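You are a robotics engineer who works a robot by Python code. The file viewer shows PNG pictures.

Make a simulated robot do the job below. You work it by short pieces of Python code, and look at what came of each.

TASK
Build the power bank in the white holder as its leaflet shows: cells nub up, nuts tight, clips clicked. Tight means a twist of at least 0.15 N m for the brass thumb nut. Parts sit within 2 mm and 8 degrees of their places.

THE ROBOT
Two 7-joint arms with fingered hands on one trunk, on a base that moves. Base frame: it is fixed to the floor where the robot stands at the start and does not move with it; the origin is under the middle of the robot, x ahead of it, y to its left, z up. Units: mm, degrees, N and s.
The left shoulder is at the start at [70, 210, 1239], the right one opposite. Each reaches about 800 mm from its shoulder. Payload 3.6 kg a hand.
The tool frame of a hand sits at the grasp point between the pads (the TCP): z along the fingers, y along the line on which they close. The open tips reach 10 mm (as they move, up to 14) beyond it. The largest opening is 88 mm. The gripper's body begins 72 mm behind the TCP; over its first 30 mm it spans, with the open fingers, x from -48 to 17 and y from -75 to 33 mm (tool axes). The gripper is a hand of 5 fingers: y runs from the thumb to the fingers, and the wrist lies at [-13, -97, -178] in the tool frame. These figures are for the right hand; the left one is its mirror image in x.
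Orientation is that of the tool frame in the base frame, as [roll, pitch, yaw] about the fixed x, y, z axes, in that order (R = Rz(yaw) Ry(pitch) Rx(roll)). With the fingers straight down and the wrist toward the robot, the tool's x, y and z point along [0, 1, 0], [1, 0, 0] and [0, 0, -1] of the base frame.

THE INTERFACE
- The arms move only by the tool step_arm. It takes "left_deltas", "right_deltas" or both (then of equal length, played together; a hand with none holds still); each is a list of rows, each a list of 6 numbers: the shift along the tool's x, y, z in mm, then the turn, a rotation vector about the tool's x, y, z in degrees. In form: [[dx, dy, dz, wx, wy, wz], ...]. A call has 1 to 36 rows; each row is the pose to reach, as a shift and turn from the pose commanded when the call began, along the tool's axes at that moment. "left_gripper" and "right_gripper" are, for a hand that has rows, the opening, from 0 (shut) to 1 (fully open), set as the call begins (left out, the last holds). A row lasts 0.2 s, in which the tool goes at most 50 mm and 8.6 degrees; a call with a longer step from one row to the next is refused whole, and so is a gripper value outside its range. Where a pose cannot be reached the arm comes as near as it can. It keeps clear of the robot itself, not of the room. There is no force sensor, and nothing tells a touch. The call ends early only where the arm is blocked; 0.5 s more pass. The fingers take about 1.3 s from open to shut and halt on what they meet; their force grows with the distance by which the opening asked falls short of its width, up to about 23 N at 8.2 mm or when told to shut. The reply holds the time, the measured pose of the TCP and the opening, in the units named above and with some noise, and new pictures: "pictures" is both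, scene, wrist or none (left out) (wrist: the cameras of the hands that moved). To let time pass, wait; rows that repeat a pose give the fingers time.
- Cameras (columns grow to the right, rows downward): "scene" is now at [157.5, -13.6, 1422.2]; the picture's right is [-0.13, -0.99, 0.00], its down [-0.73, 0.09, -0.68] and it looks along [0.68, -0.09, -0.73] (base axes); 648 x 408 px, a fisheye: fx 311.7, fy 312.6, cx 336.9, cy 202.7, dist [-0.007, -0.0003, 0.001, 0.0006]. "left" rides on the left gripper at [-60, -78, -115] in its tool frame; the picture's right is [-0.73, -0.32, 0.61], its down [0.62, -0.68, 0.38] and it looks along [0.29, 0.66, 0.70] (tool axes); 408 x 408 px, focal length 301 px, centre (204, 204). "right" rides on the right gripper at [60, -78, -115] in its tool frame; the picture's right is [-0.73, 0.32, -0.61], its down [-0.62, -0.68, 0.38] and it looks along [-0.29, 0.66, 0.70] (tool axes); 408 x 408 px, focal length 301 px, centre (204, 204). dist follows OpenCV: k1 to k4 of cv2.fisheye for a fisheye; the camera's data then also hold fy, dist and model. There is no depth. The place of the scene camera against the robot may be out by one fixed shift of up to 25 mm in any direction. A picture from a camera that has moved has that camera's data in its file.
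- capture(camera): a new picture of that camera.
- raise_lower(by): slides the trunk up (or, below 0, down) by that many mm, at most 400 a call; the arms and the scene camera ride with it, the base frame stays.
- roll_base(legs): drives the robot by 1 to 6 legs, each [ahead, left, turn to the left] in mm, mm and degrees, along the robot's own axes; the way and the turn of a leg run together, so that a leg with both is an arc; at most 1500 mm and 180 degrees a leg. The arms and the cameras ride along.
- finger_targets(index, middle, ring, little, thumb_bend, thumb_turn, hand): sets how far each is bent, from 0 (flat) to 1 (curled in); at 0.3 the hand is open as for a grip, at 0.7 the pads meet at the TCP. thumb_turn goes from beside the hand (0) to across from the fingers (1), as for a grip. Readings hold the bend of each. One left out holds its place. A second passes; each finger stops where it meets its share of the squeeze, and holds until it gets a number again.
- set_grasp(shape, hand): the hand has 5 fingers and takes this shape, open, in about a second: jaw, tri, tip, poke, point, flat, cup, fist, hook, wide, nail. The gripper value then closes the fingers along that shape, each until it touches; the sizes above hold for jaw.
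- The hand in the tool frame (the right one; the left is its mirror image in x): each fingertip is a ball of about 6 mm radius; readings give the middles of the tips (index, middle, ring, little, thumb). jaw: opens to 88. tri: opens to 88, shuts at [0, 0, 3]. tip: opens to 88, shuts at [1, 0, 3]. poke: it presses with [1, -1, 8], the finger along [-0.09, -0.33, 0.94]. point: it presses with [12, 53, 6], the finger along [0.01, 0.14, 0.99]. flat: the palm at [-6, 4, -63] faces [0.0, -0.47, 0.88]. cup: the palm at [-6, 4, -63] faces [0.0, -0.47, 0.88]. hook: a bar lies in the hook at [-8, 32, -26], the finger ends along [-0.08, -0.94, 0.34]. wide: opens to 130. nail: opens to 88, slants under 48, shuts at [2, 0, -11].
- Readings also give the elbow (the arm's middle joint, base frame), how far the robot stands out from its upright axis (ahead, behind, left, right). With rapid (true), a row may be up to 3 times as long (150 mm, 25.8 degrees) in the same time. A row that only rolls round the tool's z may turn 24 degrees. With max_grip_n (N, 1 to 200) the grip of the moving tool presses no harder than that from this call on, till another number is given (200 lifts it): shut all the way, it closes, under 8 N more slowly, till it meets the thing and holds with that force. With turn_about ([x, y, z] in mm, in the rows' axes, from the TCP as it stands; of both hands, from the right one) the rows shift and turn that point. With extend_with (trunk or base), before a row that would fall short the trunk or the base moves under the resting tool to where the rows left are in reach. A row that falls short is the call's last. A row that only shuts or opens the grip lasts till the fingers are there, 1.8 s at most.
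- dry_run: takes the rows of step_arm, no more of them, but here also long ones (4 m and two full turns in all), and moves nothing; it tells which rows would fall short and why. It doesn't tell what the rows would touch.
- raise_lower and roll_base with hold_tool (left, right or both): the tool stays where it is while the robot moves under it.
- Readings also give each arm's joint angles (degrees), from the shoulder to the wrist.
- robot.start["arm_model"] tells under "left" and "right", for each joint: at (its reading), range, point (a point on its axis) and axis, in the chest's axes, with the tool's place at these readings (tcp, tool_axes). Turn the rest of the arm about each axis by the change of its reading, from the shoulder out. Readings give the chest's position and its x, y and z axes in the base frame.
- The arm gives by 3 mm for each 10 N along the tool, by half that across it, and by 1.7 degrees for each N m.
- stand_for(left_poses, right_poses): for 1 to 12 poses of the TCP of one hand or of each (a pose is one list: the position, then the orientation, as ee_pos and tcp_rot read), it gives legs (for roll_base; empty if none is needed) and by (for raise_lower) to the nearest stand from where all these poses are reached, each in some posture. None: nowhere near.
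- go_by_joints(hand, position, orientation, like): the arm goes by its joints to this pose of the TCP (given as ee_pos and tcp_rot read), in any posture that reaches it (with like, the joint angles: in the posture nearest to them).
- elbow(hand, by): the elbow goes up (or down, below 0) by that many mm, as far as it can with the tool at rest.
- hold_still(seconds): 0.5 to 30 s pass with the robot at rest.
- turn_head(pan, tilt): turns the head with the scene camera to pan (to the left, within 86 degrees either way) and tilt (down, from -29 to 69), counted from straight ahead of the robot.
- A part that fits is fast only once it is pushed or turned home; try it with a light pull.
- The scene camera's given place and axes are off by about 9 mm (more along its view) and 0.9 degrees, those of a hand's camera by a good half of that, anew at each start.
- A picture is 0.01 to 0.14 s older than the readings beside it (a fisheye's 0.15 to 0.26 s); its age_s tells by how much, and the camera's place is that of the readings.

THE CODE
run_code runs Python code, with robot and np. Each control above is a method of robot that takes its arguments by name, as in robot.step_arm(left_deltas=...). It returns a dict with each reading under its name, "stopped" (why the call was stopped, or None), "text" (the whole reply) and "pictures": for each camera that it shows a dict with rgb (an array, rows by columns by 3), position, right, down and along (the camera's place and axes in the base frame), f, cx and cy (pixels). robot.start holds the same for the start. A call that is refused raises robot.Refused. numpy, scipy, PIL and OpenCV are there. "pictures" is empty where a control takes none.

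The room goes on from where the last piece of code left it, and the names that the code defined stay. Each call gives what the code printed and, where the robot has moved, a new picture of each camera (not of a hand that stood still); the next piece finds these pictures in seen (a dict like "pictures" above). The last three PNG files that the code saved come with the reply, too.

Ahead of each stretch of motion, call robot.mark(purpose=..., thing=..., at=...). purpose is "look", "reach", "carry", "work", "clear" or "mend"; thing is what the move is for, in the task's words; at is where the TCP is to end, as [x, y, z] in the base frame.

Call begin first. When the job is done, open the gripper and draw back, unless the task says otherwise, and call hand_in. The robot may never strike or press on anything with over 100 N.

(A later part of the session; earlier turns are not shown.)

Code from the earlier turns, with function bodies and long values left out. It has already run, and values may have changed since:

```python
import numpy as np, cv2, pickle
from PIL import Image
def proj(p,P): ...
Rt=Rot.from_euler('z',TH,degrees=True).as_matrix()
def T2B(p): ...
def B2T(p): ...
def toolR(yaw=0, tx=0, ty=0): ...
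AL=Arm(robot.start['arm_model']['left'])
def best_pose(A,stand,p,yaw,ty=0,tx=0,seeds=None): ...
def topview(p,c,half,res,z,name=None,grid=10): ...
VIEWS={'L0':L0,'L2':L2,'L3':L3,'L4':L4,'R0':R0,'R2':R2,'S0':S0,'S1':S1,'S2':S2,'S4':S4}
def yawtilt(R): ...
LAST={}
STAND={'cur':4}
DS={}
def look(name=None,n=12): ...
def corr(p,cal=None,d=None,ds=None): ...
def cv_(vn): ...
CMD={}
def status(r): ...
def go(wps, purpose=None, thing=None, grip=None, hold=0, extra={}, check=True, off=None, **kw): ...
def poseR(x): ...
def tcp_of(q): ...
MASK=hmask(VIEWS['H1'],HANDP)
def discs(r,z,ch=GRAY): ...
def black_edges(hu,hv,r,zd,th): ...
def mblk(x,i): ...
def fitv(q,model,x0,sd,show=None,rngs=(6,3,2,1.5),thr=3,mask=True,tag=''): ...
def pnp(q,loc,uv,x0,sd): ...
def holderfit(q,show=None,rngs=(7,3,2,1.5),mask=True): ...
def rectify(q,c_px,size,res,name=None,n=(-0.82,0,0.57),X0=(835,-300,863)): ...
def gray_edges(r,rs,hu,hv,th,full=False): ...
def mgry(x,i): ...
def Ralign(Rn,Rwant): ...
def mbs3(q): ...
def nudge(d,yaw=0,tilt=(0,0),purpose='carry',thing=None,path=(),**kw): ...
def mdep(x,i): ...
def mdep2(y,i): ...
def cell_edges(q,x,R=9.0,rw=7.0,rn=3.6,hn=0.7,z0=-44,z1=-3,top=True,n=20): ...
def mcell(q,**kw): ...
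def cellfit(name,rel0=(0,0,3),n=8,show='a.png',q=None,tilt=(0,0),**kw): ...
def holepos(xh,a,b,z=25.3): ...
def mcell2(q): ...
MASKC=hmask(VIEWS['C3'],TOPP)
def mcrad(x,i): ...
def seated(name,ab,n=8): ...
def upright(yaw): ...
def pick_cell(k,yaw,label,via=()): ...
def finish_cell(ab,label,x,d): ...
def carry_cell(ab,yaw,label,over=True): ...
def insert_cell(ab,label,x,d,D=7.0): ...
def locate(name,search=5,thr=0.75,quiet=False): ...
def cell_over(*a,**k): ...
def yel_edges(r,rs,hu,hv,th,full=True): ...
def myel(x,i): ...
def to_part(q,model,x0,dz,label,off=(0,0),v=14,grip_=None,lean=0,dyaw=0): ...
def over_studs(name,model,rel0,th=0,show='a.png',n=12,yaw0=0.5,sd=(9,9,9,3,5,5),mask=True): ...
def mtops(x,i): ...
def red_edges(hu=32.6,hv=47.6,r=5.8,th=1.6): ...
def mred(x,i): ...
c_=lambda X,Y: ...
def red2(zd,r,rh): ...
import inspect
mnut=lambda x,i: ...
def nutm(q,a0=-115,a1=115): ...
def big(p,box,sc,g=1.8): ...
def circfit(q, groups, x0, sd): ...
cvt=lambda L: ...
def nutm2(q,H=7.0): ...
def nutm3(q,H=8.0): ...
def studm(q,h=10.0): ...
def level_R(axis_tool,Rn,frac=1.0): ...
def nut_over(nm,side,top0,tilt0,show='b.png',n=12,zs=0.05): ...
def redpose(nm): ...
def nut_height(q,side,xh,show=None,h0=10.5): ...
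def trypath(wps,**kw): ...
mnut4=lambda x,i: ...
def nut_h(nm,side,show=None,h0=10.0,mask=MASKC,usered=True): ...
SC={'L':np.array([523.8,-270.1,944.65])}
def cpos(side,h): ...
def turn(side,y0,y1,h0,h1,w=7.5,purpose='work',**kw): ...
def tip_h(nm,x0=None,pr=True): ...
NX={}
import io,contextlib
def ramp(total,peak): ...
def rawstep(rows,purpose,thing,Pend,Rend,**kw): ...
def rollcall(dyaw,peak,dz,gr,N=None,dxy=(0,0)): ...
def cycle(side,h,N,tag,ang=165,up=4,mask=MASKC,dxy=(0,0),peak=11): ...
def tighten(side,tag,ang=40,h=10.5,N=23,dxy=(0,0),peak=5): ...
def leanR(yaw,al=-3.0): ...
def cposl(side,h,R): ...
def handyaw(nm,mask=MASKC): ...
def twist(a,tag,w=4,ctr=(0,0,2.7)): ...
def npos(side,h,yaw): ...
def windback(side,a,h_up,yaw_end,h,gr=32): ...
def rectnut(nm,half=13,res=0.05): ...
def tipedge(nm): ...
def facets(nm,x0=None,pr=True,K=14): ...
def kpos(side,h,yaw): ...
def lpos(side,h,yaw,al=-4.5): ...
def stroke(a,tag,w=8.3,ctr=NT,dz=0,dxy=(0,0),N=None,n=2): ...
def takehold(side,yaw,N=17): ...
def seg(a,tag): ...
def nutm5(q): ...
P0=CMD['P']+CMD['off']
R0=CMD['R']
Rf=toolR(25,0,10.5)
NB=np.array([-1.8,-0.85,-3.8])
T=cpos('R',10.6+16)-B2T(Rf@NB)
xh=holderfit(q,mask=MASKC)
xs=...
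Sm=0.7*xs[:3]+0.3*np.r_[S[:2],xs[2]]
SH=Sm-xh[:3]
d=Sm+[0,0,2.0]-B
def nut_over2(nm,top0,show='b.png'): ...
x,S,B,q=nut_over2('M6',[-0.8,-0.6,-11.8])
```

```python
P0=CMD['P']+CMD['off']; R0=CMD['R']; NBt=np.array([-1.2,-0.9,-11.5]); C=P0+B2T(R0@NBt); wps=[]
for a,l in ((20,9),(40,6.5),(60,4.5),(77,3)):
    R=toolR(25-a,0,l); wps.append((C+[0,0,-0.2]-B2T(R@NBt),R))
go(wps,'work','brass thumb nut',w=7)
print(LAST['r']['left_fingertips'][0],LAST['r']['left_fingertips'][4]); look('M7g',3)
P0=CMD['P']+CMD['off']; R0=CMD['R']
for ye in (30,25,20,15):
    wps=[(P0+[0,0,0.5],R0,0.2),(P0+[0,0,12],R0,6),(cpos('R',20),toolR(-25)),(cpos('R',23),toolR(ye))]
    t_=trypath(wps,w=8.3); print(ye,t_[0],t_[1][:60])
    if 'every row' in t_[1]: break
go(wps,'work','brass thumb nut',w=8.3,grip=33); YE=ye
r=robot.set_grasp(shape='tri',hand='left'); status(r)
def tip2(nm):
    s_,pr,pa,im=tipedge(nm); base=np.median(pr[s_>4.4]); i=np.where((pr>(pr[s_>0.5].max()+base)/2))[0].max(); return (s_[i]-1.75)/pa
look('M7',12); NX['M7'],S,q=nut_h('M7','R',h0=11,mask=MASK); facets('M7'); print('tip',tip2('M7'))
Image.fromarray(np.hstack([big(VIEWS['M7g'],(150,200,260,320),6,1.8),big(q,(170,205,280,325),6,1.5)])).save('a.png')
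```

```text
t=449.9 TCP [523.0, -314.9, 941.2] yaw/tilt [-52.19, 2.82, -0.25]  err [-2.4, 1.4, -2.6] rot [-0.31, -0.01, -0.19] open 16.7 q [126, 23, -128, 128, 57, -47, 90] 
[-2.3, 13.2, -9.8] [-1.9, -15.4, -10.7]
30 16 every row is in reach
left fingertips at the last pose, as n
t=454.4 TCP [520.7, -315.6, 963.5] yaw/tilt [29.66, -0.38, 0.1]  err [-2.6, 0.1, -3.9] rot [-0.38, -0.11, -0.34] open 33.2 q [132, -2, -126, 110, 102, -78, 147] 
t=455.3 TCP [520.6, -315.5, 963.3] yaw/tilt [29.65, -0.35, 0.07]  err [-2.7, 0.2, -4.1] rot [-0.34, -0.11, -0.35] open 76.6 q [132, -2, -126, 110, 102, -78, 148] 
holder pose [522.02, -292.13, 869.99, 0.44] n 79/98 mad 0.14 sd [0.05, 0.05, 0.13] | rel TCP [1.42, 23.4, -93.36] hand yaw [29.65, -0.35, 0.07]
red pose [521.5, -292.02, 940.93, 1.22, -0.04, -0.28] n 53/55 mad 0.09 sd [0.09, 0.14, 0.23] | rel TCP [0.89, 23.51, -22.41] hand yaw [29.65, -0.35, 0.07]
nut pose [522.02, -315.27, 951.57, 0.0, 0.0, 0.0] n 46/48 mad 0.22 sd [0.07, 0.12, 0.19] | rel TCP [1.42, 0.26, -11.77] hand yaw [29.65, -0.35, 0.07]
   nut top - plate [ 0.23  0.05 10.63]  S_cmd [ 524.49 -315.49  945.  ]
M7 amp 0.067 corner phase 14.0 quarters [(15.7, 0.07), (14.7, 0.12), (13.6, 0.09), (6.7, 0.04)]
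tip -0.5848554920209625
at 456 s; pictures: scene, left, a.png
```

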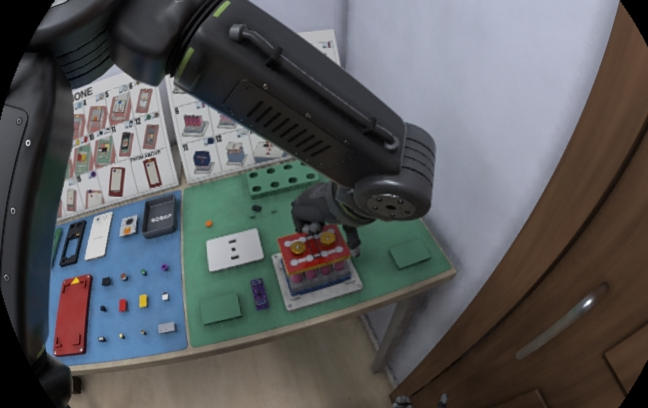

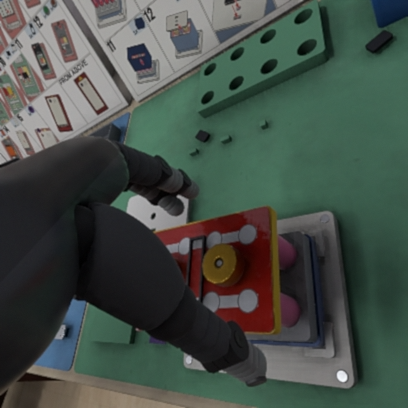

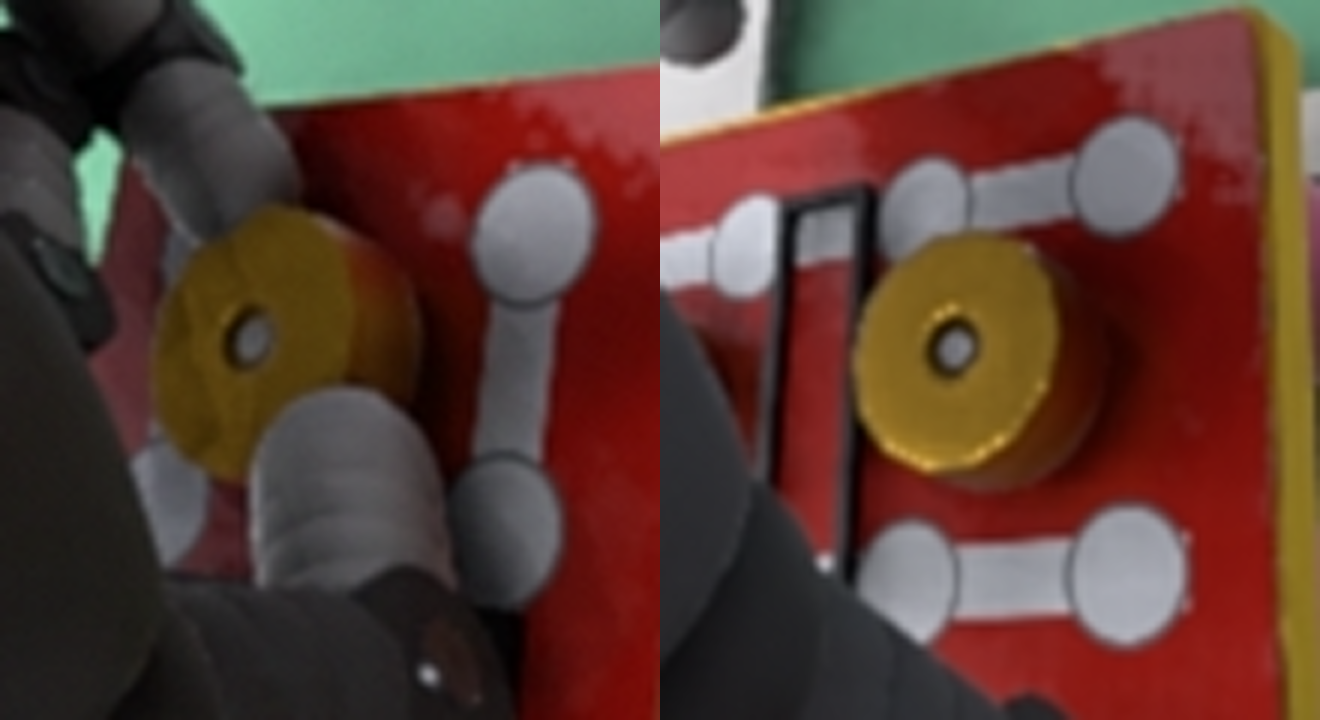

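```python
SC['R']=np.array([524.1,-315.8,944.6])
go([(cpos('R',21),toolR(30),1.2),(cpos('R',15),toolR(30),3)],'reach','brass thumb nut',grip=31)
def cycleR(h,N,tag,ang=180,up=3.5,dxy=(0,0),peak=11):
    h0=CMD['P'][2]-SC['R'][2]; r=rollcall(-ang,peak,h-h0,0,N,dxy); t=r['left_fingertips']; print('   tips',t[0],t[1],t[4]); look(tag+'g',2)
    rollcall(ang,15,up,31); look(tag,12)
    with contextlib.redirect_stdout(io.StringIO()) as f: NX[tag],S,q=nut_h(tag,'R',h0=h-2.5)
    L=f.getvalue().split('\n'); print('  ',L[1][:60],L[3]); ph=facets(tag,pr=False); tp=tip2(tag); print('   phase %.1f tip %.2f'%(ph,tp), 'hand at -150',handyaw(tag+'g')[2])
    return t,tp
for k,h in enumerate((13.1,12.8,12.4)):
    t,tp=cycleR(h,9,'M8%d'%k)
    if abs(t[4][0])>2.5 or t[4][1]>-9: print('check'); break
Image.fromarray(np.vstack([np.hstack([big(VIEWS['M8%d'%j+s],(170,205,280,325),4,1.6) for j in range(k+1)]) for s in ('g','')])).save('a.png')
```

```text
t=457.8 TCP [522.2, -314.8, 957.0] yaw/tilt [29.69, -0.24, 0.05]  err [-1.9, 1.0, -2.6] rot [-0.24, -0.08, -0.31] open 30.6 q [130, -1, -126, 110, 101, -79, 148] 
t=463.2 TCP [523.0, -316.1, 954.6] yaw/tilt [-150.2, 0.27, -0.48]  err [-1.1, -0.3, -3.1] rot [-0.47, 0.28, -0.2] open 14.2 q [100, 29, -102, 94, 134, -68, -74] 
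   tips [-8.2, 13.1, 3.5] [7.8, 12.3, 2.8] [0.7, -14.2, 2.5]
t=467.0 TCP [522.3, -314.4, 958.6] yaw/tilt [29.67, -0.28, 0.31]  err [-1.8, 1.4, -2.6] rot [-0.39, 0.13, -0.33] open 30.7 q [131, -2, -126, 110, 102, -78, 148] 
   red pose [521.9, -290.75, 942.34, 0.9, -0.03, -0.29] n 23/23    nut top - plate [ 0.25 -0.03 10.31]  S_cmd [ 523.91 -315.41  944.96]
   phase 22.6 tip -0.31 hand at -150 [-0.67, 22.94, -83.85]
t=472.3 TCP [522.6, -315.0, 954.9] yaw/tilt [-150.09, 0.48, -0.22]  err [-1.5, 0.8, -2.5] rot [-0.53, -0.05, -0.09] open 12.7 q [99, 30, -101, 95, 133, -68, -73] 
   tips [-8.2, 8.8, 3.7] [8.6, 11.6, 2.8] [0.0, -12.9, 2.6]
t=476.5 TCP [524.5, -315.3, 958.5] yaw/tilt [29.68, -0.28, 0.04]  err [0.4, 0.5, -2.4] rot [-0.26, -0.1, -0.32] open 32.1 q [130, -1, -126, 110, 101, -79, 148] 
   red pose [523.32, -290.96, 941.78, 0.92, 0.0, -0.29] n 22/23    nut top - plate [0.13 0.03 9.97]  S_cmd [ 523.06 -314.77  944.22]
   phase 4.0 tip 0.12 hand at -150 [0.24, 22.36, -83.68]
t=481.9 TCP [522.2, -314.4, 953.4] yaw/tilt [-150.29, 0.69, -0.07]  err [-1.9, 1.4, -3.6] rot [-0.64, -0.28, -0.29] open 11.9 q [100, 30, -102, 95, 133, -67, -73] 
   tips [-8.9, 10.6, 2.7] [7.1, 12.7, 3.4] [-0.3, -11.9, 1.7]
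t=485.7 TCP [521.8, -315.4, 958.2] yaw/tilt [29.75, -0.36, 0.24]  err [-2.3, 0.4, -2.3] rot [-0.43, 0.03, -0.25] open 29.9 q [131, -2, -126, 110, 102, -78, 148] 
   red pose [521.46, -291.55, 941.61, 0.99, -0.01, -0.28] n 22/    nut top - plate [0.08 0.12 9.68]  S_cmd [ 523.97 -315.21  943.9 ]
   phase 13.4 tip 0.38 hand at -150 [-0.1, 21.52, -83.34]
at 486 s; pictures: scene, left, a.png
```

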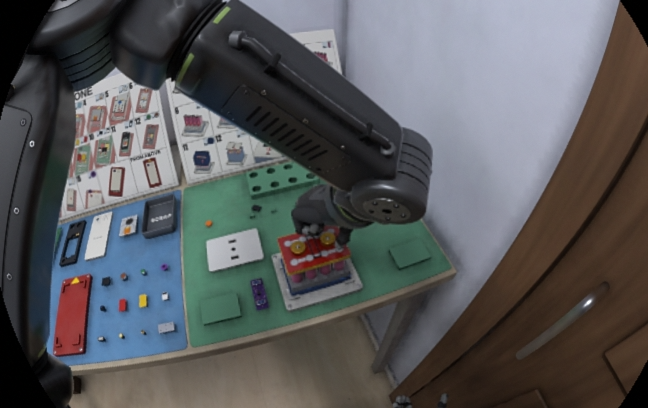

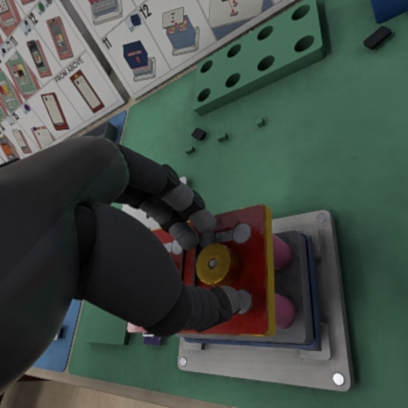

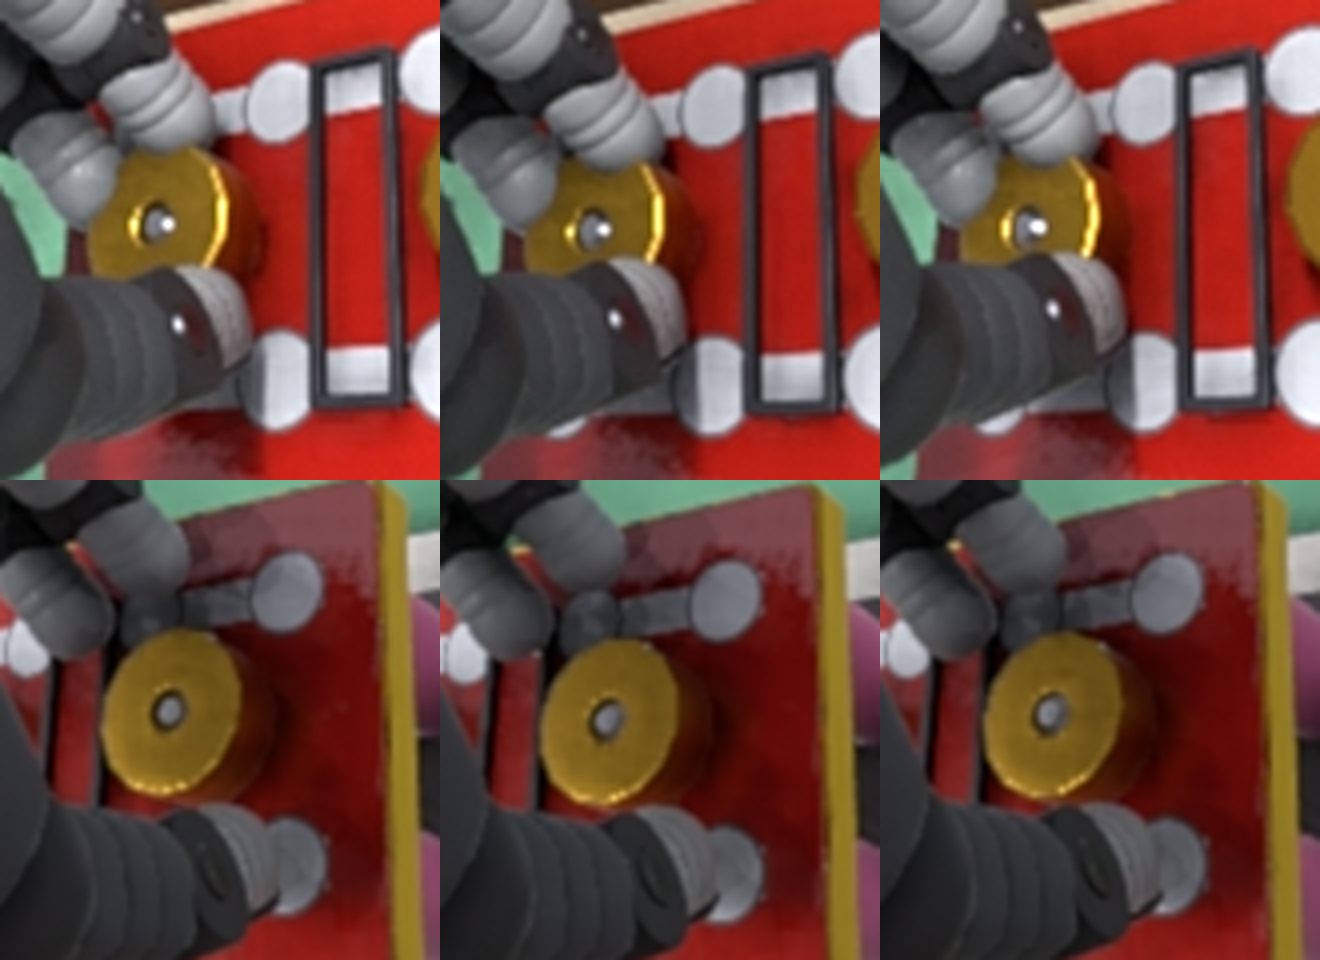

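```python
for k,h in enumerate((11.8,11.3,10.9)):
    t,tp=cycleR(h,8,'M9%d'%k,up=3.8,dxy=(-0.3,0) if k==0 else (0,0))
    if abs(t[4][0])>3 or t[4][1]>-8: print('check'); break
Image.fromarray(np.vstack([np.hstack([big(VIEWS['M9%d'%j+s],(170,205,280,325),4,1.6) for j in range(k+1)]) for s in ('g','')])).save('a.png')
```

```text
t=491.0 TCP [524.3, -314.4, 952.7] yaw/tilt [-150.11, 0.58, -0.17]  err [0.5, 1.4, -3.7] rot [-0.59, -0.15, -0.11] open 11.4 q [100, 30, -102, 95, 133, -67, -73] 
   tips [-7.5, 10.4, 2.0] [6.7, 10.5, 3.6] [-3.3, -9.1, 1.2]
t=495.1 TCP [521.4, -315.6, 956.1] yaw/tilt [29.74, -0.29, 0.19]  err [-2.4, 0.2, -4.1] rot [-0.35, 0.02, -0.26] open 29.6 q [130, -1, -126, 110, 101, -79, 148] 
   red pose [521.54, -291.83, 940.59, 0.82, -0.02, -0.27] n 21/    nut top - plate [ 0.24 -0.01  9.58]  S_cmd [ 524.05 -315.35  944.66]
   phase 6.6 tip 0.69 hand at -150 [-0.43, 21.91, -81.63]
check
at 495 s; pictures: scene, a.png
```

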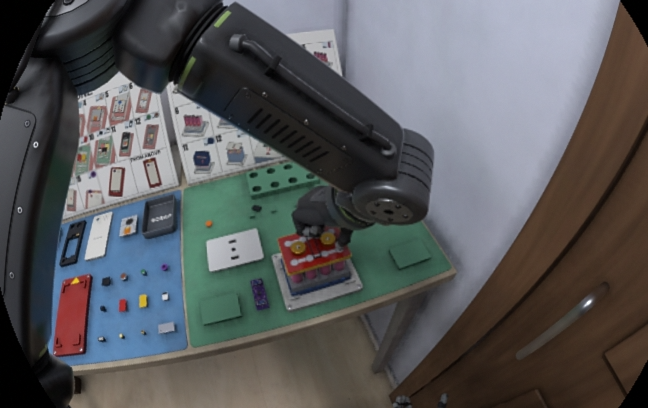

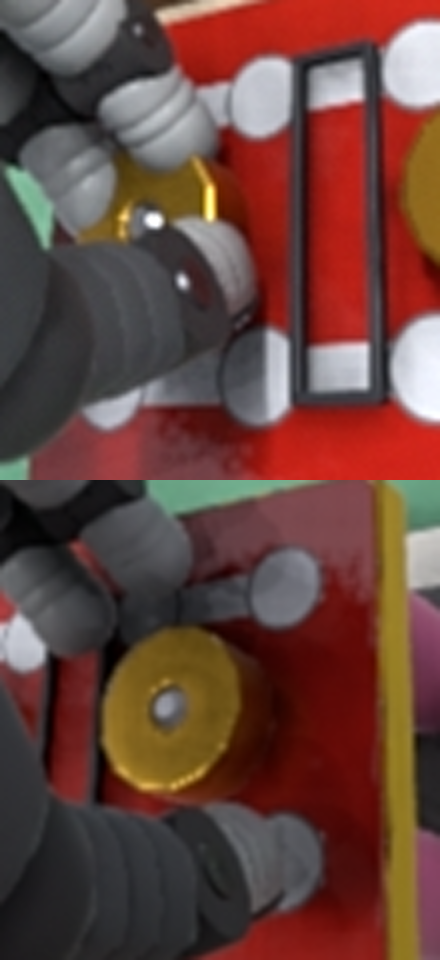

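```python
for k,h in enumerate((13.3,12.9)):
    t,tp=cycleR(h,8,'M10%d'%k,up=2.5)
    if abs(t[4][0])>3.5 or t[4][1]>-7: print('check'); break
Image.fromarray(np.vstack([np.hstack([big(VIEWS['M10%d'%j+s],(170,205,280,325),4,1.6) for j in range(k+1)]) for s in ('g','')])).save('a.png')
```

```text
t=500.3 TCP [522.8, -315.0, 957.6] yaw/tilt [-149.94, 0.6, -0.38]  err [-1.0, 0.8, -0.3] rot [-0.7, 0.03, 0.06] open 13.1 q [99, 30, -102, 95, 133, -67, -73] 
   tips [-6.5, 11.1, 3.6] [7.8, 11.5, 3.5] [-0.5, -14.6, 2.2]
t=504.3 TCP [522.5, -314.5, 956.9] yaw/tilt [30.04, -0.36, 0.21]  err [-1.3, 1.3, -3.5] rot [-0.41, 0.01, 0.04] open 31.9 q [130, -1, -126, 110, 101, -79, 148] 
   red pose [521.68, -291.53, 941.64, 0.36, -0.04, -0.26] n 22/    nut top - plate [0.25 0.02 9.  ]  S_cmd [ 522.98 -316.11  945.12]
   phase 17.8 tip 1.14 hand at -150 [0.77, 22.44, -85.68]
t=509.6 TCP [521.9, -314.6, 956.2] yaw/tilt [-150.25, 0.36, -0.52]  err [-1.9, 1.2, -1.3] rot [-0.57, 0.27, -0.25] open 13.8 q [99, 30, -102, 95, 133, -68, -74] 
   tips [-5.5, 10.2, 1.3] [8.3, 11.6, 3.2] [-1.1, -8.8, 1.5]
t=513.5 TCP [523.0, -316.3, 956.3] yaw/tilt [30.08, -0.27, 0.08]  err [-0.8, -0.5, -3.7] rot [-0.27, -0.07, 0.08] open 31.1 q [130, -1, -126, 110, 101, -79, 148] 
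   red pose [522.45, -292.6, 941.08, 0.86, -0.01, -0.29] n 21/2    nut top - plate [0.25 0.01 8.93]  S_cmd [ 523.37 -315.44  944.77]
   phase 14.1 tip 1.56 hand at -150 [-0.19, 22.52, -86.1]
at 514 s; pictures: scene, a.png
```

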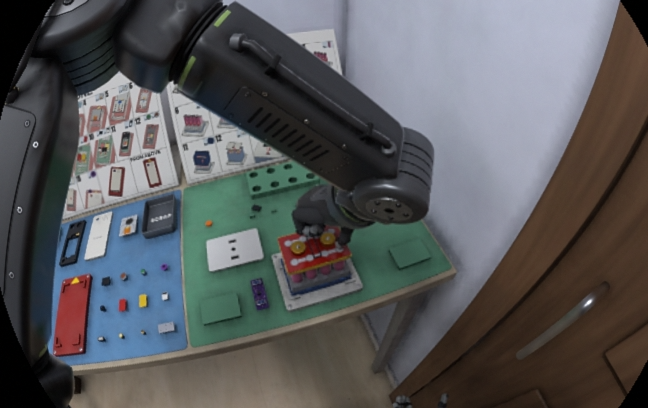

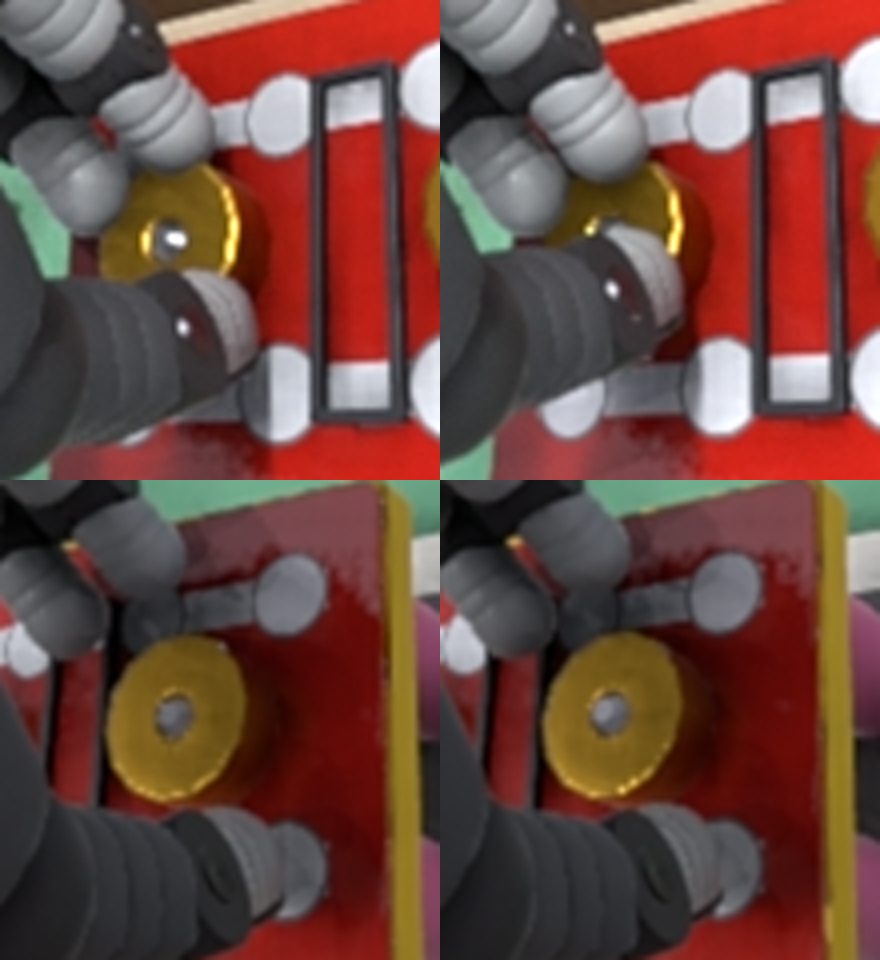

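```python
for k,h in enumerate((12.5,12.2)):
    t,tp=cycleR(h,8,'M11%d'%k,up=3.0)
    if abs(t[4][0])>3.5 or t[4][1]>-7: print('check'); break
Image.fromarray(np.vstack([np.hstack([big(VIEWS['M11%d'%j+s],(170,205,280,325),4,1.6) for j in range(k+1)]) for s in ('g','')])).save('a.png')
```

```text
t=518.9 TCP [522.2, -315.1, 957.2] yaw/tilt [-150.19, 0.53, -0.04]  err [-1.6, 0.7, 0.1] rot [-0.48, -0.23, -0.18] open 12.1 q [100, 30, -102, 95, 133, -68, -73] 
   tips [-6.9, 11.4, 3.8] [7.9, 11.0, 3.1] [-0.2, -11.3, 1.0]
t=522.7 TCP [522.4, -314.2, 955.9] yaw/tilt [29.71, -0.46, 0.28]  err [-1.4, 1.6, -4.2] rot [-0.54, 0.01, -0.29] open 30.0 q [130, -1, -126, 110, 101, -79, 148] 
   red pose [521.75, -290.22, 940.85, 0.73, -0.02, -0.26] n 22/    nut top - plate [ 0.19 -0.03  8.54]  S_cmd [ 523.26 -315.14  945.02]
   phase 18.5 tip 2.08 hand at -150 [1.49, 22.49, -85.41]
t=528.0 TCP [524.1, -317.5, 955.7] yaw/tilt [-149.73, 1.06, 0.11]  err [0.3, -1.7, -1.1] rot [-0.86, -0.63, 0.27] open 15.1 q [100, 30, -102, 95, 133, -67, -73] 
   tips [-8.1, 12.9, 2.9] [8.2, 10.9, 2.8] [-1.7, -13.7, 2.0]
t=532.1 TCP [520.2, -315.2, 956.0] yaw/tilt [30.0, -0.36, 0.19]  err [-3.6, 0.6, -3.8] rot [-0.4, -0.02, -0.0] open 31.3 q [130, -1, -126, 110, 101, -79, 148] 
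   red pose [520.44, -291.76, 940.75, 0.79, -0.01, -0.29] n 20/    nut top - plate [ 0.21 -0.02  8.43]  S_cmd [ 524.12 -315.62  944.58]
   phase 6.4 tip 2.27 hand at -150 [-1.07, 24.97, -84.69]
at 532 s; pictures: scene, a.png
```

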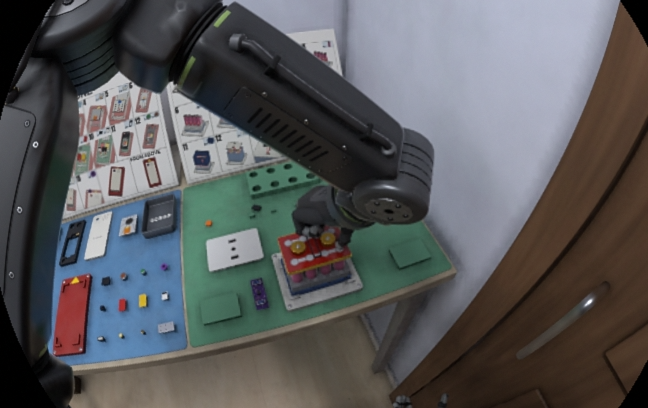

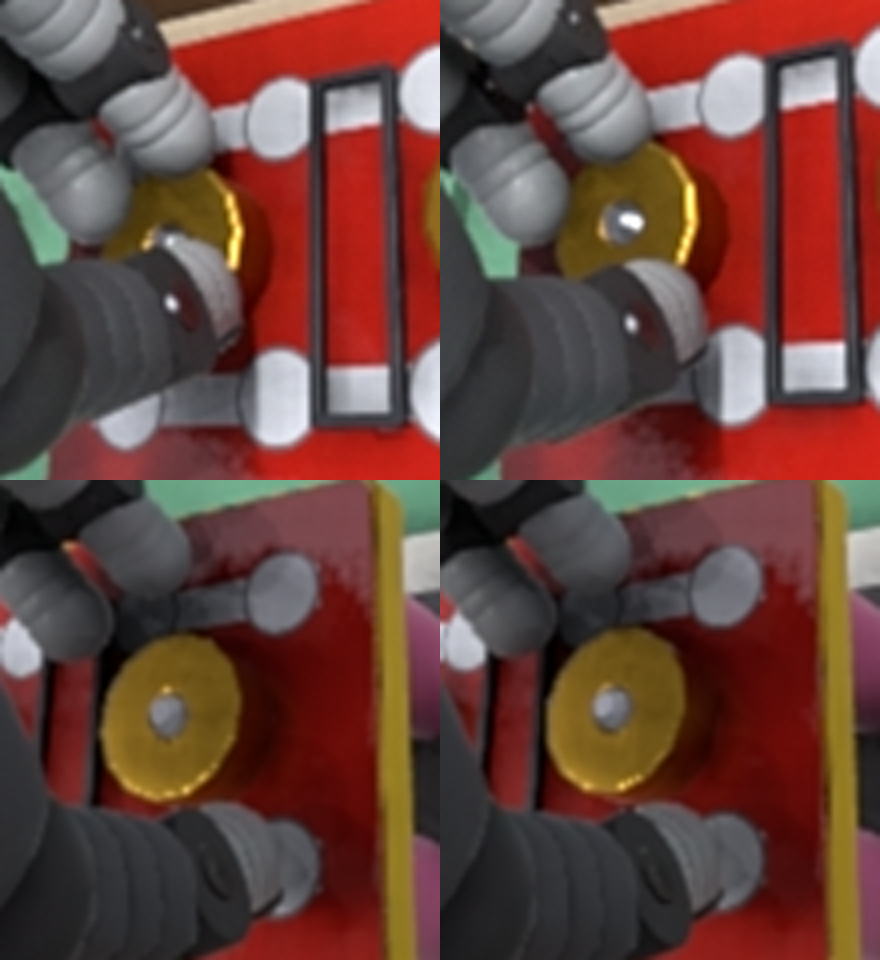

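```python
SC['R']=np.array([524.0,-315.5,944.6]); CT=np.array([0.0,0.3,2.7])
go([lpos('R',13.5,15)],'work','brass thumb nut',w=4,grip=16,hold=1)
look('M12',4); a0=handyaw('M12'); print(a0)
takehold('R',15,16); look('M13',2); a1=handyaw('M13'); print('pressed',a1,'give %.2f'%(a1[0]-a0[0]))
tx,g=seg(42,'M14g')
nudge([0,0,9],purpose='work',thing='brass thumb nut',v=4,grip=28,hold=1)
look('M14',12); a2=handyaw('M14g'); a3=handyaw('M14'); print(a2,a3,'give %.2f'%(a2[0]-a3[0])); NX['M14'],S,q=nut_h('M14','R',h0=8.0); facets('M14'); print('tip',tip2('M14'))
Image.fromarray(np.hstack([big(VIEWS[n],(170,205,280,325),4,1.6) for n in ('M13','M14g','M14')])).save('a.png')
```

```text
t=533.9 TCP [520.6, -314.3, 956.8] yaw/tilt [15.02, -0.37, -4.67]  err [-2.9, 1.3, -1.3] rot [-0.31, -0.26, -0.01] open 16.7 q [132, -1, -126, 117, 90, -76, 145] 
(14.582, 15.02, [1.02, 23.13, -86.11])
t=535.0 TCP [519.5, -314.9, 955.9] yaw/tilt [15.03, -0.61, -5.03]  err [-4.0, 0.7, 5.3] rot [-0.45, -0.67, -0.02] open 15.6 q [131, -1, -126, 117, 90, -76, 145] 
   hold tips [-7.0, 10.8, 3.3] [8.7, 11.6, 2.5] [0.0, -12.6, 1.9]
pressed (14.571, 15.03, [1.04, 23.74, -85.48]) give -0.01
t=537.1 TCP [520.9, -311.7, 951.1] yaw/tilt [-27.08, -0.1, -4.99]  err [-2.6, 3.6, 0.5] rot [-0.31, -0.39, -0.09] open 13.5 q [129, 15, -128, 130, 58, -62, 121] 
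   M14g give -0.09 [1.34, 21.17, -80.88] [[-7.7, 10.3, 3.1], [8.0, 9.7, 1.7], [-2.0, -9.5, 1.2]]
t=539.0 TCP [522.2, -314.5, 956.7] yaw/tilt [-27.14, -0.1, -4.82]  err [-1.4, 0.9, -2.9] rot [-0.23, -0.24, -0.14] open 28.4 q [129, 16, -127, 130, 60, -62, 120] 
(-27.594, -27.1, [1.34, 21.17, -80.88]) (-27.604, -27.14, [0.82, 23.14, -85.95]) give 0.01
holder pose [522.97, -291.34, 870.71, 0.47] n 66/76 mad 0.09 sd [0.07, 0.04, 0.19] | rel TCP [0.82, 23.14, -85.95] hand yaw [-27.14, -0.1, -4.82]
red pose [522.49, -291.17, 941.2, 0.61, -0.18, -0.22] n 55/55 mad 0.11 sd [0.12, 0.06, 0.16] | rel TCP [0.33, 23.31, -15.46] hand yaw [-27.14, -0.1, -4.82]
nut pose [522.7, -314.5, 949.73, 0.0, 0.0, 0.0] n 46/48 mad 0.20 sd [0.14, 0.05, 0.16] | rel TCP [0.54, -0.02, -6.93] hand yaw [-27.14, -0.1, -4.82]
   nut top - plate [ 0.16 -0.03  8.45]  S_cmd [ 523.91 -315.35  944.22]
M14 amp 0.064 corner phase 1.6 quarters [(25.1, 0.08), (2.5, 0.03), (1.0, 0.08), (3.8, 0.09)]
tip 2.395851419643371
at 539 s; pictures: scene, left, a.png
```

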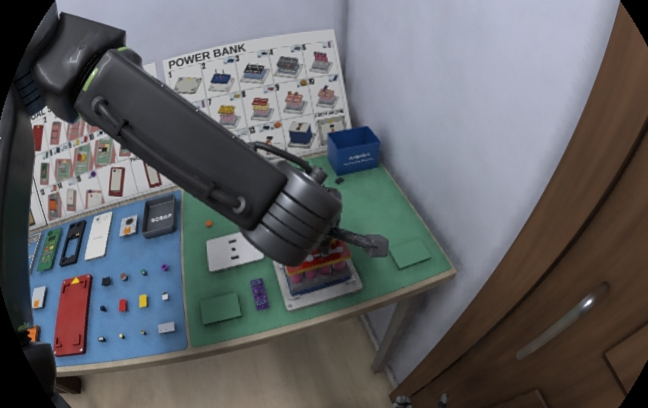

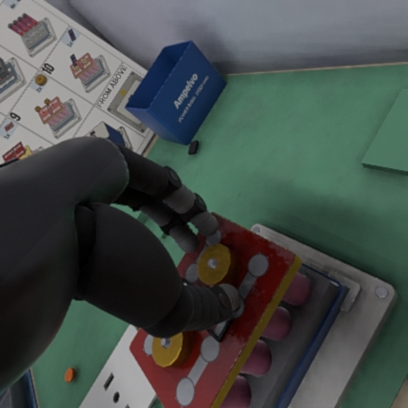

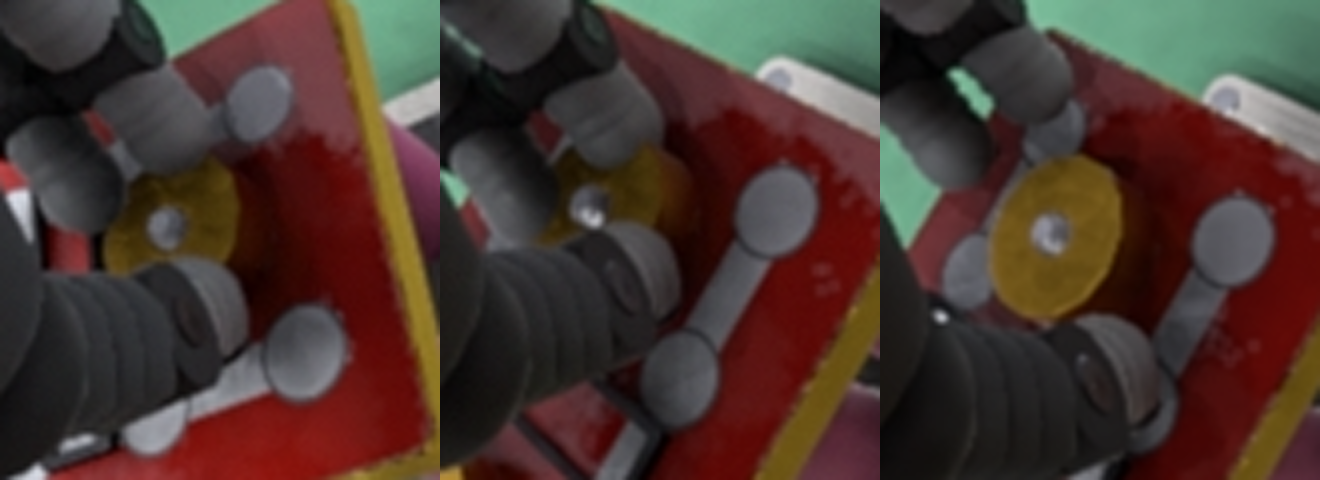

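```python
SC['R']=np.array([523.9,-315.4,944.4]); CT=np.array([0.0,0.9,2.7])
go([lpos('R',15.8,-27)],'work','brass thumb nut',grip=6,hold=4,extra={'max_grip_n':12})
look('M15',2); a0=handyaw('M15'); print(a0,VIEWS['M15']['tips'][[0,1,4]].tolist())
go([lpos('R',7.0,-27)+(3,)],'work','brass thumb nut')
look('M16',2); a1=handyaw('M16'); print('pressed',a1,'give %.2f'%(a1[0]-a0[0]),VIEWS['M16']['tips'][[0,1,4]].tolist())
if a1[2][2]<-83.5:
    tx,g=seg(38,'M17g')
    nudge([0,0,10],purpose='work',thing='brass thumb nut',v=4,grip=28,hold=1)
    look('M17',12); a2=handyaw('M17g'); a3=handyaw('M17'); print(a2,a3,'give %.2f'%(a2[0]-a3[0])); NX['M17'],S,q=nut_h('M17','R',h0=8.0); facets('M17'); print('tip',tip2('M17'))
    Image.fromarray(np.hstack([big(VIEWS[n],(170,205,280,325),3.4,1.6) for n in ('M15','M16','M17g','M17')])).save('a.png')
```

```text
t=540.9 TCP [521.9, -314.9, 958.5] yaw/tilt [-27.19, -0.15, -4.99]  err [-1.0, 0.0, -1.7] rot [-0.36, -0.37, -0.2] open 10.7 q [130, 16, -127, 131, 60, -62, 120] 
(-27.67, -27.19, [1.15, 23.21, -88.13]) [[-8.2, 7.5, 3.0], [8.2, 11.7, 2.9], [-0.2, -9.7, 0.9]]
t=541.9 TCP [519.4, -315.0, 958.1] yaw/tilt [-27.11, -0.21, -5.28]  err [-3.5, -0.1, 6.7] rot [-0.54, -0.6, -0.13] open 11.6 q [129, 16, -127, 131, 59, -62, 120] 
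pressed (-27.503, -27.11, [2.21, 22.94, -86.92]) give 0.17 [[-8.3, 9.4, 3.1], [8.2, 13.8, 3.7], [-0.2, -9.1, 0.6]]
t=543.7 TCP [523.0, -312.8, 958.5] yaw/tilt [-64.34, 0.16, -5.47]  err [-0.3, 1.7, 7.1] rot [-0.81, -0.56, 0.67] open 11.8 q [125, 32, -128, 130, 53, -36, 78] 
   M17g give 0.68 [0.15, 20.29, -89.11] [[-6.7, 10.5, 3.4], [7.5, 11.2, 2.6], [-6.8, -8.6, 0.9]]
t=544.9 TCP [521.3, -314.4, 957.5] yaw/tilt [-65.17, 0.08, -5.02]  err [-2.0, 0.1, -3.9] rot [-0.43, -0.29, -0.17] open 27.3 q [125, 32, -128, 130, 54, -36, 77] 
(-64.821, -64.34, [0.15, 20.29, -89.11]) (-65.57, -65.17, [0.11, 23.73, -82.72]) give 0.75
holder pose [521.46, -290.63, 874.82, 0.4] n 50/56 mad 0.08 sd [0.07, 0.17, 0.34] | rel TCP [0.11, 23.73, -82.72] hand yaw [-65.17, 0.08, -5.02]
red pose [521.34, -292.26, 941.88, 0.75, -0.11, 0.06] n 57/61 mad 0.16 sd [0.11, 0.06, 0.16] | rel TCP [-0.01, 22.1, -15.66] hand yaw [-65.17, 0.08, -5.02]
nut pose [521.71, -315.34, 950.21, 0.0, 0.0, 0.0] n 47/48 mad 0.09 sd [0.12, 0.08, 0.15] | rel TCP [0.36, -0.99, -7.33] hand yaw [-65.17, 0.08, -5.02]
   nut top - plate [0.27 0.21 8.28]  S_cmd [ 523.46 -315.66  945.79]
M17 amp 0.069 corner phase 3.0 quarters [(1.3, 0.08), (1.7, 0.12), (4.2, 0.12), (12.0, 0.04)]
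tip 2.4843861808949184
at 545 s; pictures: scene, left, a.png
```

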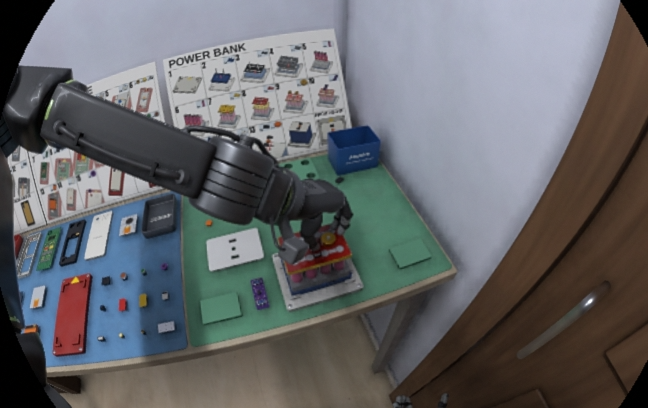

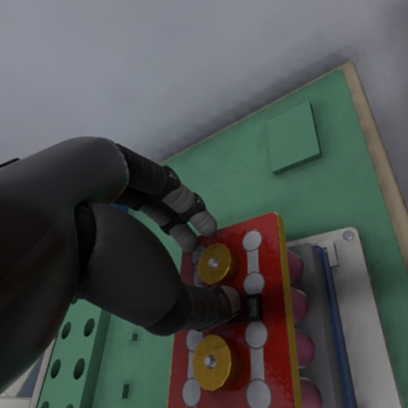

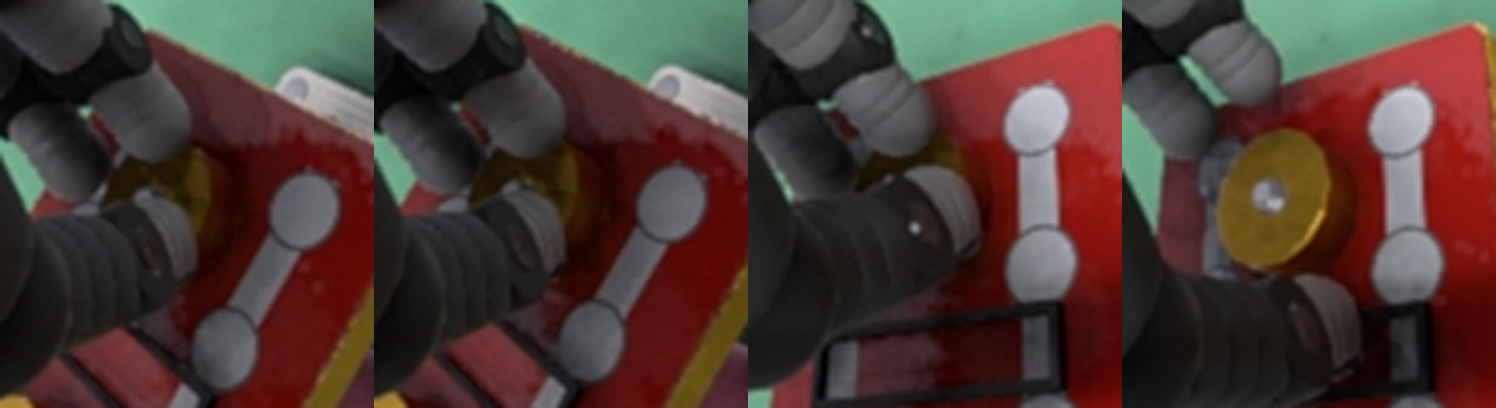

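```python
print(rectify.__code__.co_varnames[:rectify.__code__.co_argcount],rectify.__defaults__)
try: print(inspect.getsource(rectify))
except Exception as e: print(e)
def visible(P,minz=60):
    o=[]
    for k,p in VIEWS.items():
        if p.get('cam')!='L' or p.get('stand')!=STAND['cur']: continue
        q=cv_(k); X=T2B(np.array([P],float)); dep=(X[0]-q['position'])@q['along']
        if dep<minz: continue
        u=proj(q,X)[0]
        if 25<u[0]<383 and 25<u[1]<383 and not MASKC[int(u[1]),int(u[0])]: o.append((round(float(dep)),k,u.round().tolist()))
    return sorted(o)
print(type(MASKC),np.asarray(MASKC).mean(),np.asarray(MASKC)[300,50],np.asarray(MASKC)[50,300])
print(visible([511,-192,870])[:14])
for yaw,ty,tx in ((0,0,0),(0,-6,0),(0,6,0),(0,0,5),(0,0,-5),(-180,0,0),(-90,0,0)):
    m=best_pose(AL,(118,-165,23,1129),np.array([511,-192,876.]),yaw,ty,tx); print(yaw,ty,tx,np.round(m[0],1),np.round(m[1]) if m[1] is not None else None)
```

```text
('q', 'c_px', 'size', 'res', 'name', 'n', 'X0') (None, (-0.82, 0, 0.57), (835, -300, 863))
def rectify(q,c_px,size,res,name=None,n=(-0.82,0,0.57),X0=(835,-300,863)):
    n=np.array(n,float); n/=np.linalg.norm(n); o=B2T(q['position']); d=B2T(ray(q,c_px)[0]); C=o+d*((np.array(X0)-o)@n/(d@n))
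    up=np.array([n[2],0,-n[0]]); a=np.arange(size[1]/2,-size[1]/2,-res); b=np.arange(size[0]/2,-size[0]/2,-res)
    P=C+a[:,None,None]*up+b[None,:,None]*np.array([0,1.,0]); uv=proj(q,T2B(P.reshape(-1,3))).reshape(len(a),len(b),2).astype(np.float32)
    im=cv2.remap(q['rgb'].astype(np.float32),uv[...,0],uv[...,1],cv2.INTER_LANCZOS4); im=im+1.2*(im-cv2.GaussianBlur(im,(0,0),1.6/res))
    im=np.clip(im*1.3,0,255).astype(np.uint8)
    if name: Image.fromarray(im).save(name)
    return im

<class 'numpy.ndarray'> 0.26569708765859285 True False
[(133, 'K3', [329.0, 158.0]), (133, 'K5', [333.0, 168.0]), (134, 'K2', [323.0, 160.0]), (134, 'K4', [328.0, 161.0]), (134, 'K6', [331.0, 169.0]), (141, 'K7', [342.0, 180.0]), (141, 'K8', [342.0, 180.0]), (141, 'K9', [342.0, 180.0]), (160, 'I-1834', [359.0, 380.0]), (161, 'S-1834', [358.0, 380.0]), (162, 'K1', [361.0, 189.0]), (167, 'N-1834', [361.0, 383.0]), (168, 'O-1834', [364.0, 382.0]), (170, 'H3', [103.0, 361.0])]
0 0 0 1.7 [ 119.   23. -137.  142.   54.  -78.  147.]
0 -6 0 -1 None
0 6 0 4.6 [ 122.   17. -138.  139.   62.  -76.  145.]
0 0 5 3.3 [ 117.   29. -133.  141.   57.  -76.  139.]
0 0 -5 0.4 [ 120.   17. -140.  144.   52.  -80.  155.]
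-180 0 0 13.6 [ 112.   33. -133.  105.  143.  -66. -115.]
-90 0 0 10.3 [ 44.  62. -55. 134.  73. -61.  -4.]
at 545 s; pictures: none, as the robot has not moved
```

```python
ims=[]
for n_ in ('K3','K7','N33'):
    q=cv_(n_); topview(q,(511,-192),(42,24),0.11,869.5,'a.png',10); ims.append(np.asarray(Image.open('a.png').convert('RGB'))); c=B2T(q['position'])-[511,-192,869.5]; print(n_,(-c[:2]/c[2]).round(2))
Image.fromarray(np.clip(np.hstack(ims)*1.4,0,255).astype(np.uint8)).save('a.png')
# leaflet: find the closest views of the panel area
o=[]
for k,p in VIEWS.items():
    if p.get('cam')!='L': continue
    q=cv_(k)
    for nm,P in (('10',[880,-400,930]),('12',[850,-280,885])):
        X=T2B(np.array([P],float)); dep=(X[0]-q['position'])@q['along']
        if dep>50:
            u=proj(q,X)[0]
            if 30<u[0]<378 and 30<u[1]<378 and not MASK[int(u[1]),int(u[0])]: o.append((nm,round(float(dep)),k,u.round().tolist()))
print(sorted(o)[:8]); print([a for a in sorted(o) if a[0]=='12'][:8])
```

```text
K3 [ 0.71 -0.1 ]
K7 [0.6 0. ]
N33 [-0.27 -0.07]
[('10', 278, 'Qc4', [109.0, 119.0]), ('10', 279, 'Pc4', [110.0, 118.0]), ('10', 287, 'N2', [45.0, 71.0]), ('10', 288, 'N1', [45.0, 71.0]), ('10', 292, 'N7', [50.0, 76.0]), ('10', 298, 'N3', [58.0, 83.0]), ('10', 299, 'N0', [116.0, 41.0]), ('10', 300, 'L12', [50.0, 43.0])]
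[('12', 347, 'I18-11', [34.0, 369.0]), ('12', 348, 'S2c', [34.0, 369.0]), ('12', 354, 'N18-11', [43.0, 369.0]), ('12', 358, 'O18-11', [48.0, 371.0]), ('12', 363, 'H3', [121.0, 38.0]), ('12', 365, 'H4', [122.0, 38.0]), ('12', 367, 'H2', [123.0, 43.0]), ('12', 373, 'H1', [128.0, 46.0])]
at 545 s; pictures: a.png
```

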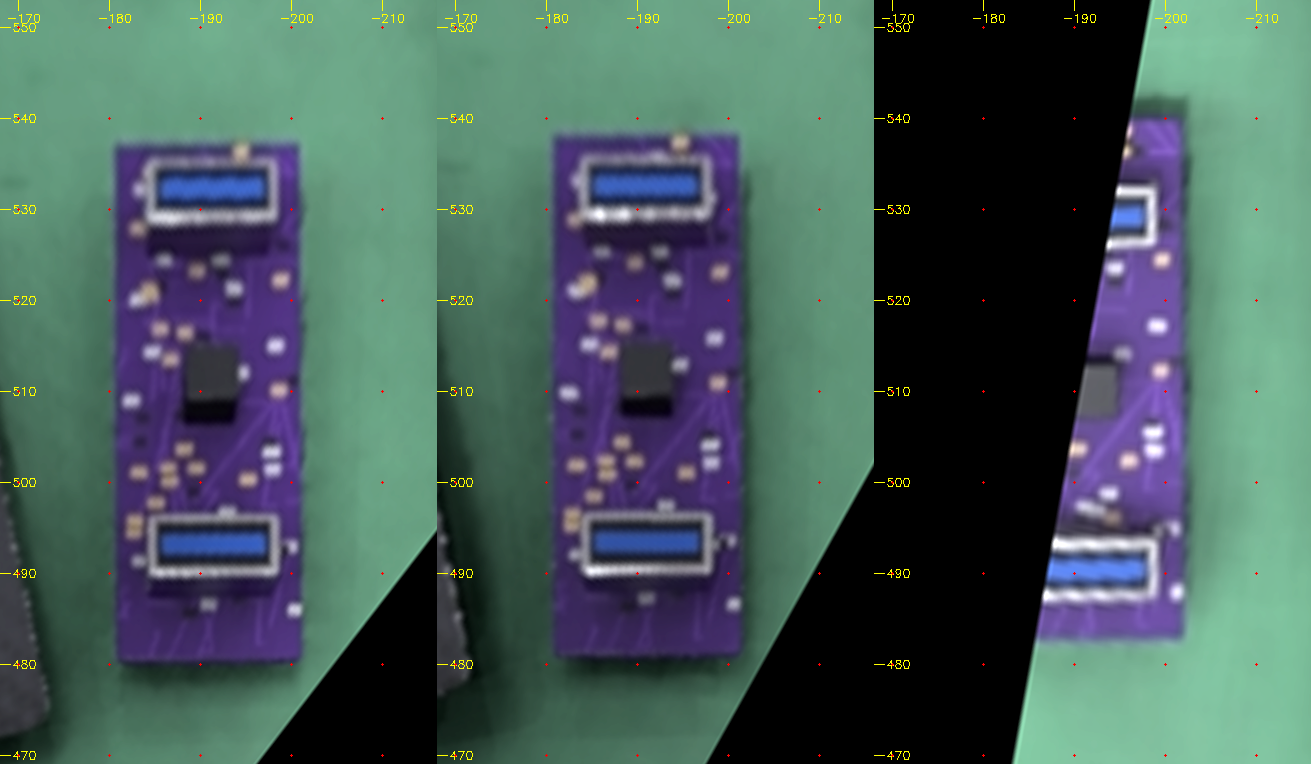

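```python
PL={'board':([511,-191,878],0,0),'boardhi':([511,-191,930],0,0),'boardpl':([522,-291,955],0,0),'sleeve0':([783,-460,930],0,-8),'sleeve90':([783,-460,930],-90,0),'sleevehi':([783,-460,1000],0,-8),'slv_pl':([522,-291,1040],0,0),'lid':([611,-162,878],0,0),'lidpl':([522,-291,965],0,0),'btn':([693,-118,858],-45,0),'c1':([699,-220,858],-45,0),'c2':([727,-408,858],-60,0),'cpl':([522,-291,950],0,0)}
for dz in (0,35,70):
    print(dz,{k:round(float(best_pose(AL,(118,-165,23,1129+dz),np.array(p,float),y,t)[0])) for k,(p,y,t) in PL.items()})
print(LAST['r']['text'][-520:])
```

```text
0 {'board': 1, 'boardhi': -1, 'boardpl': 16, 'sleeve0': 7, 'sleeve90': -1, 'sleevehi': -1, 'slv_pl': 17, 'lid': 8, 'lidpl': 17, 'btn': 33, 'c1': 36, 'c2': 39, 'cpl': 16}
35 {'board': 4, 'boardhi': 0, 'boardpl': 15, 'sleeve0': -1, 'sleeve90': -1, 'sleevehi': 9, 'slv_pl': 18, 'lid': 10, 'lidpl': 15, 'btn': 35, 'c1': 39, 'c2': 38, 'cpl': 14}
70 {'board': -1, 'boardhi': 3, 'boardpl': 13, 'sleeve0': -1, 'sleeve90': -1, 'sleevehi': 7, 'slv_pl': 17, 'lid': 9, 'lidpl': 13, 'btn': 38, 'c1': 41, 'c2': 36, 'cpl': 13}
3.6], [-22.4, 50.2, -0.5], [-35.9, 48.6, -16.2], [0.2, -50.7, 0.3]]
right_joint angles: [-50.0, 8.4, -3.6, 102.7, -43.1, 17.8, -92.4]
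right_elbow: [-5.2, -360.8, 912.8]
left joints allow a turn about the tool's z of: [20.0, -160.0]
trunk travel left (down, up): [-665.0, 275.0]
robot x, y, heading: [160.5, -120.9, -4.7]
stands out: [479.0, 267.0, 428.0, 307.0]
chest position: [160.8, -120.2, 1129.3]
chest axes: [[0.9964, -0.0844, -0.0009], [0.0844, 0.9964, 0.0001], [0.0009, -0.0001, 1.0]]
head pan, tilt: [3.0, 45.1]
at 545 s; pictures: none, as the robot has not moved
```

```python
for du,dv in ((-45,10),(-60,15)):
    print(du,{k:round(float(best_pose(AL,(118+du,-165+dv,23,1129),np.array(p,float),y,t)[0])) for k,(p,y,t) in PL.items()})
P0=CMD['P']+CMD['off']
go([(P0+[0,0,18],CMD['R'],8),(np.array([545,-262,992.]),toolR(-30),25),(np.array([560,-205,985.]),toolR(-5),20)],'clear','brass thumb nut',grip=76)
r=LAST['r']; print(r['robot x, y, heading'] if 'robot x, y, heading' in r else [k for k in r.keys()])
print(STAND, DS if len(str(DS))<600 else '')
```

```text
-45 {'board': 9, 'boardhi': 7, 'boardpl': 15, 'sleeve0': -1, 'sleeve90': -1, 'sleevehi': -1, 'slv_pl': 16, 'lid': 13, 'lidpl': 16, 'btn': 41, 'c1': 39, 'c2': 30, 'cpl': 15}
-60 {'board': 9, 'boardhi': 10, 'boardpl': 16, 'sleeve0': -1, 'sleeve90': -1, 'sleevehi': -1, 'slv_pl': 16, 'lid': 15, 'lidpl': 16, 'btn': 42, 'c1': 40, 'c2': 19, 'cpl': 15}
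t=547.7 TCP [559.5, -202.9, 983.8] yaw/tilt [-5.45, -0.21, -0.05]  err [-1.0, 2.9, -3.2] rot [-0.22, -0.03, -0.45] open 77.4 q [138, 34, -132, 137, 72, -69, 118] 
[160.5, -120.8, -4.7]
{'cur': 0} {}
at 548 s; pictures: scene, left
```

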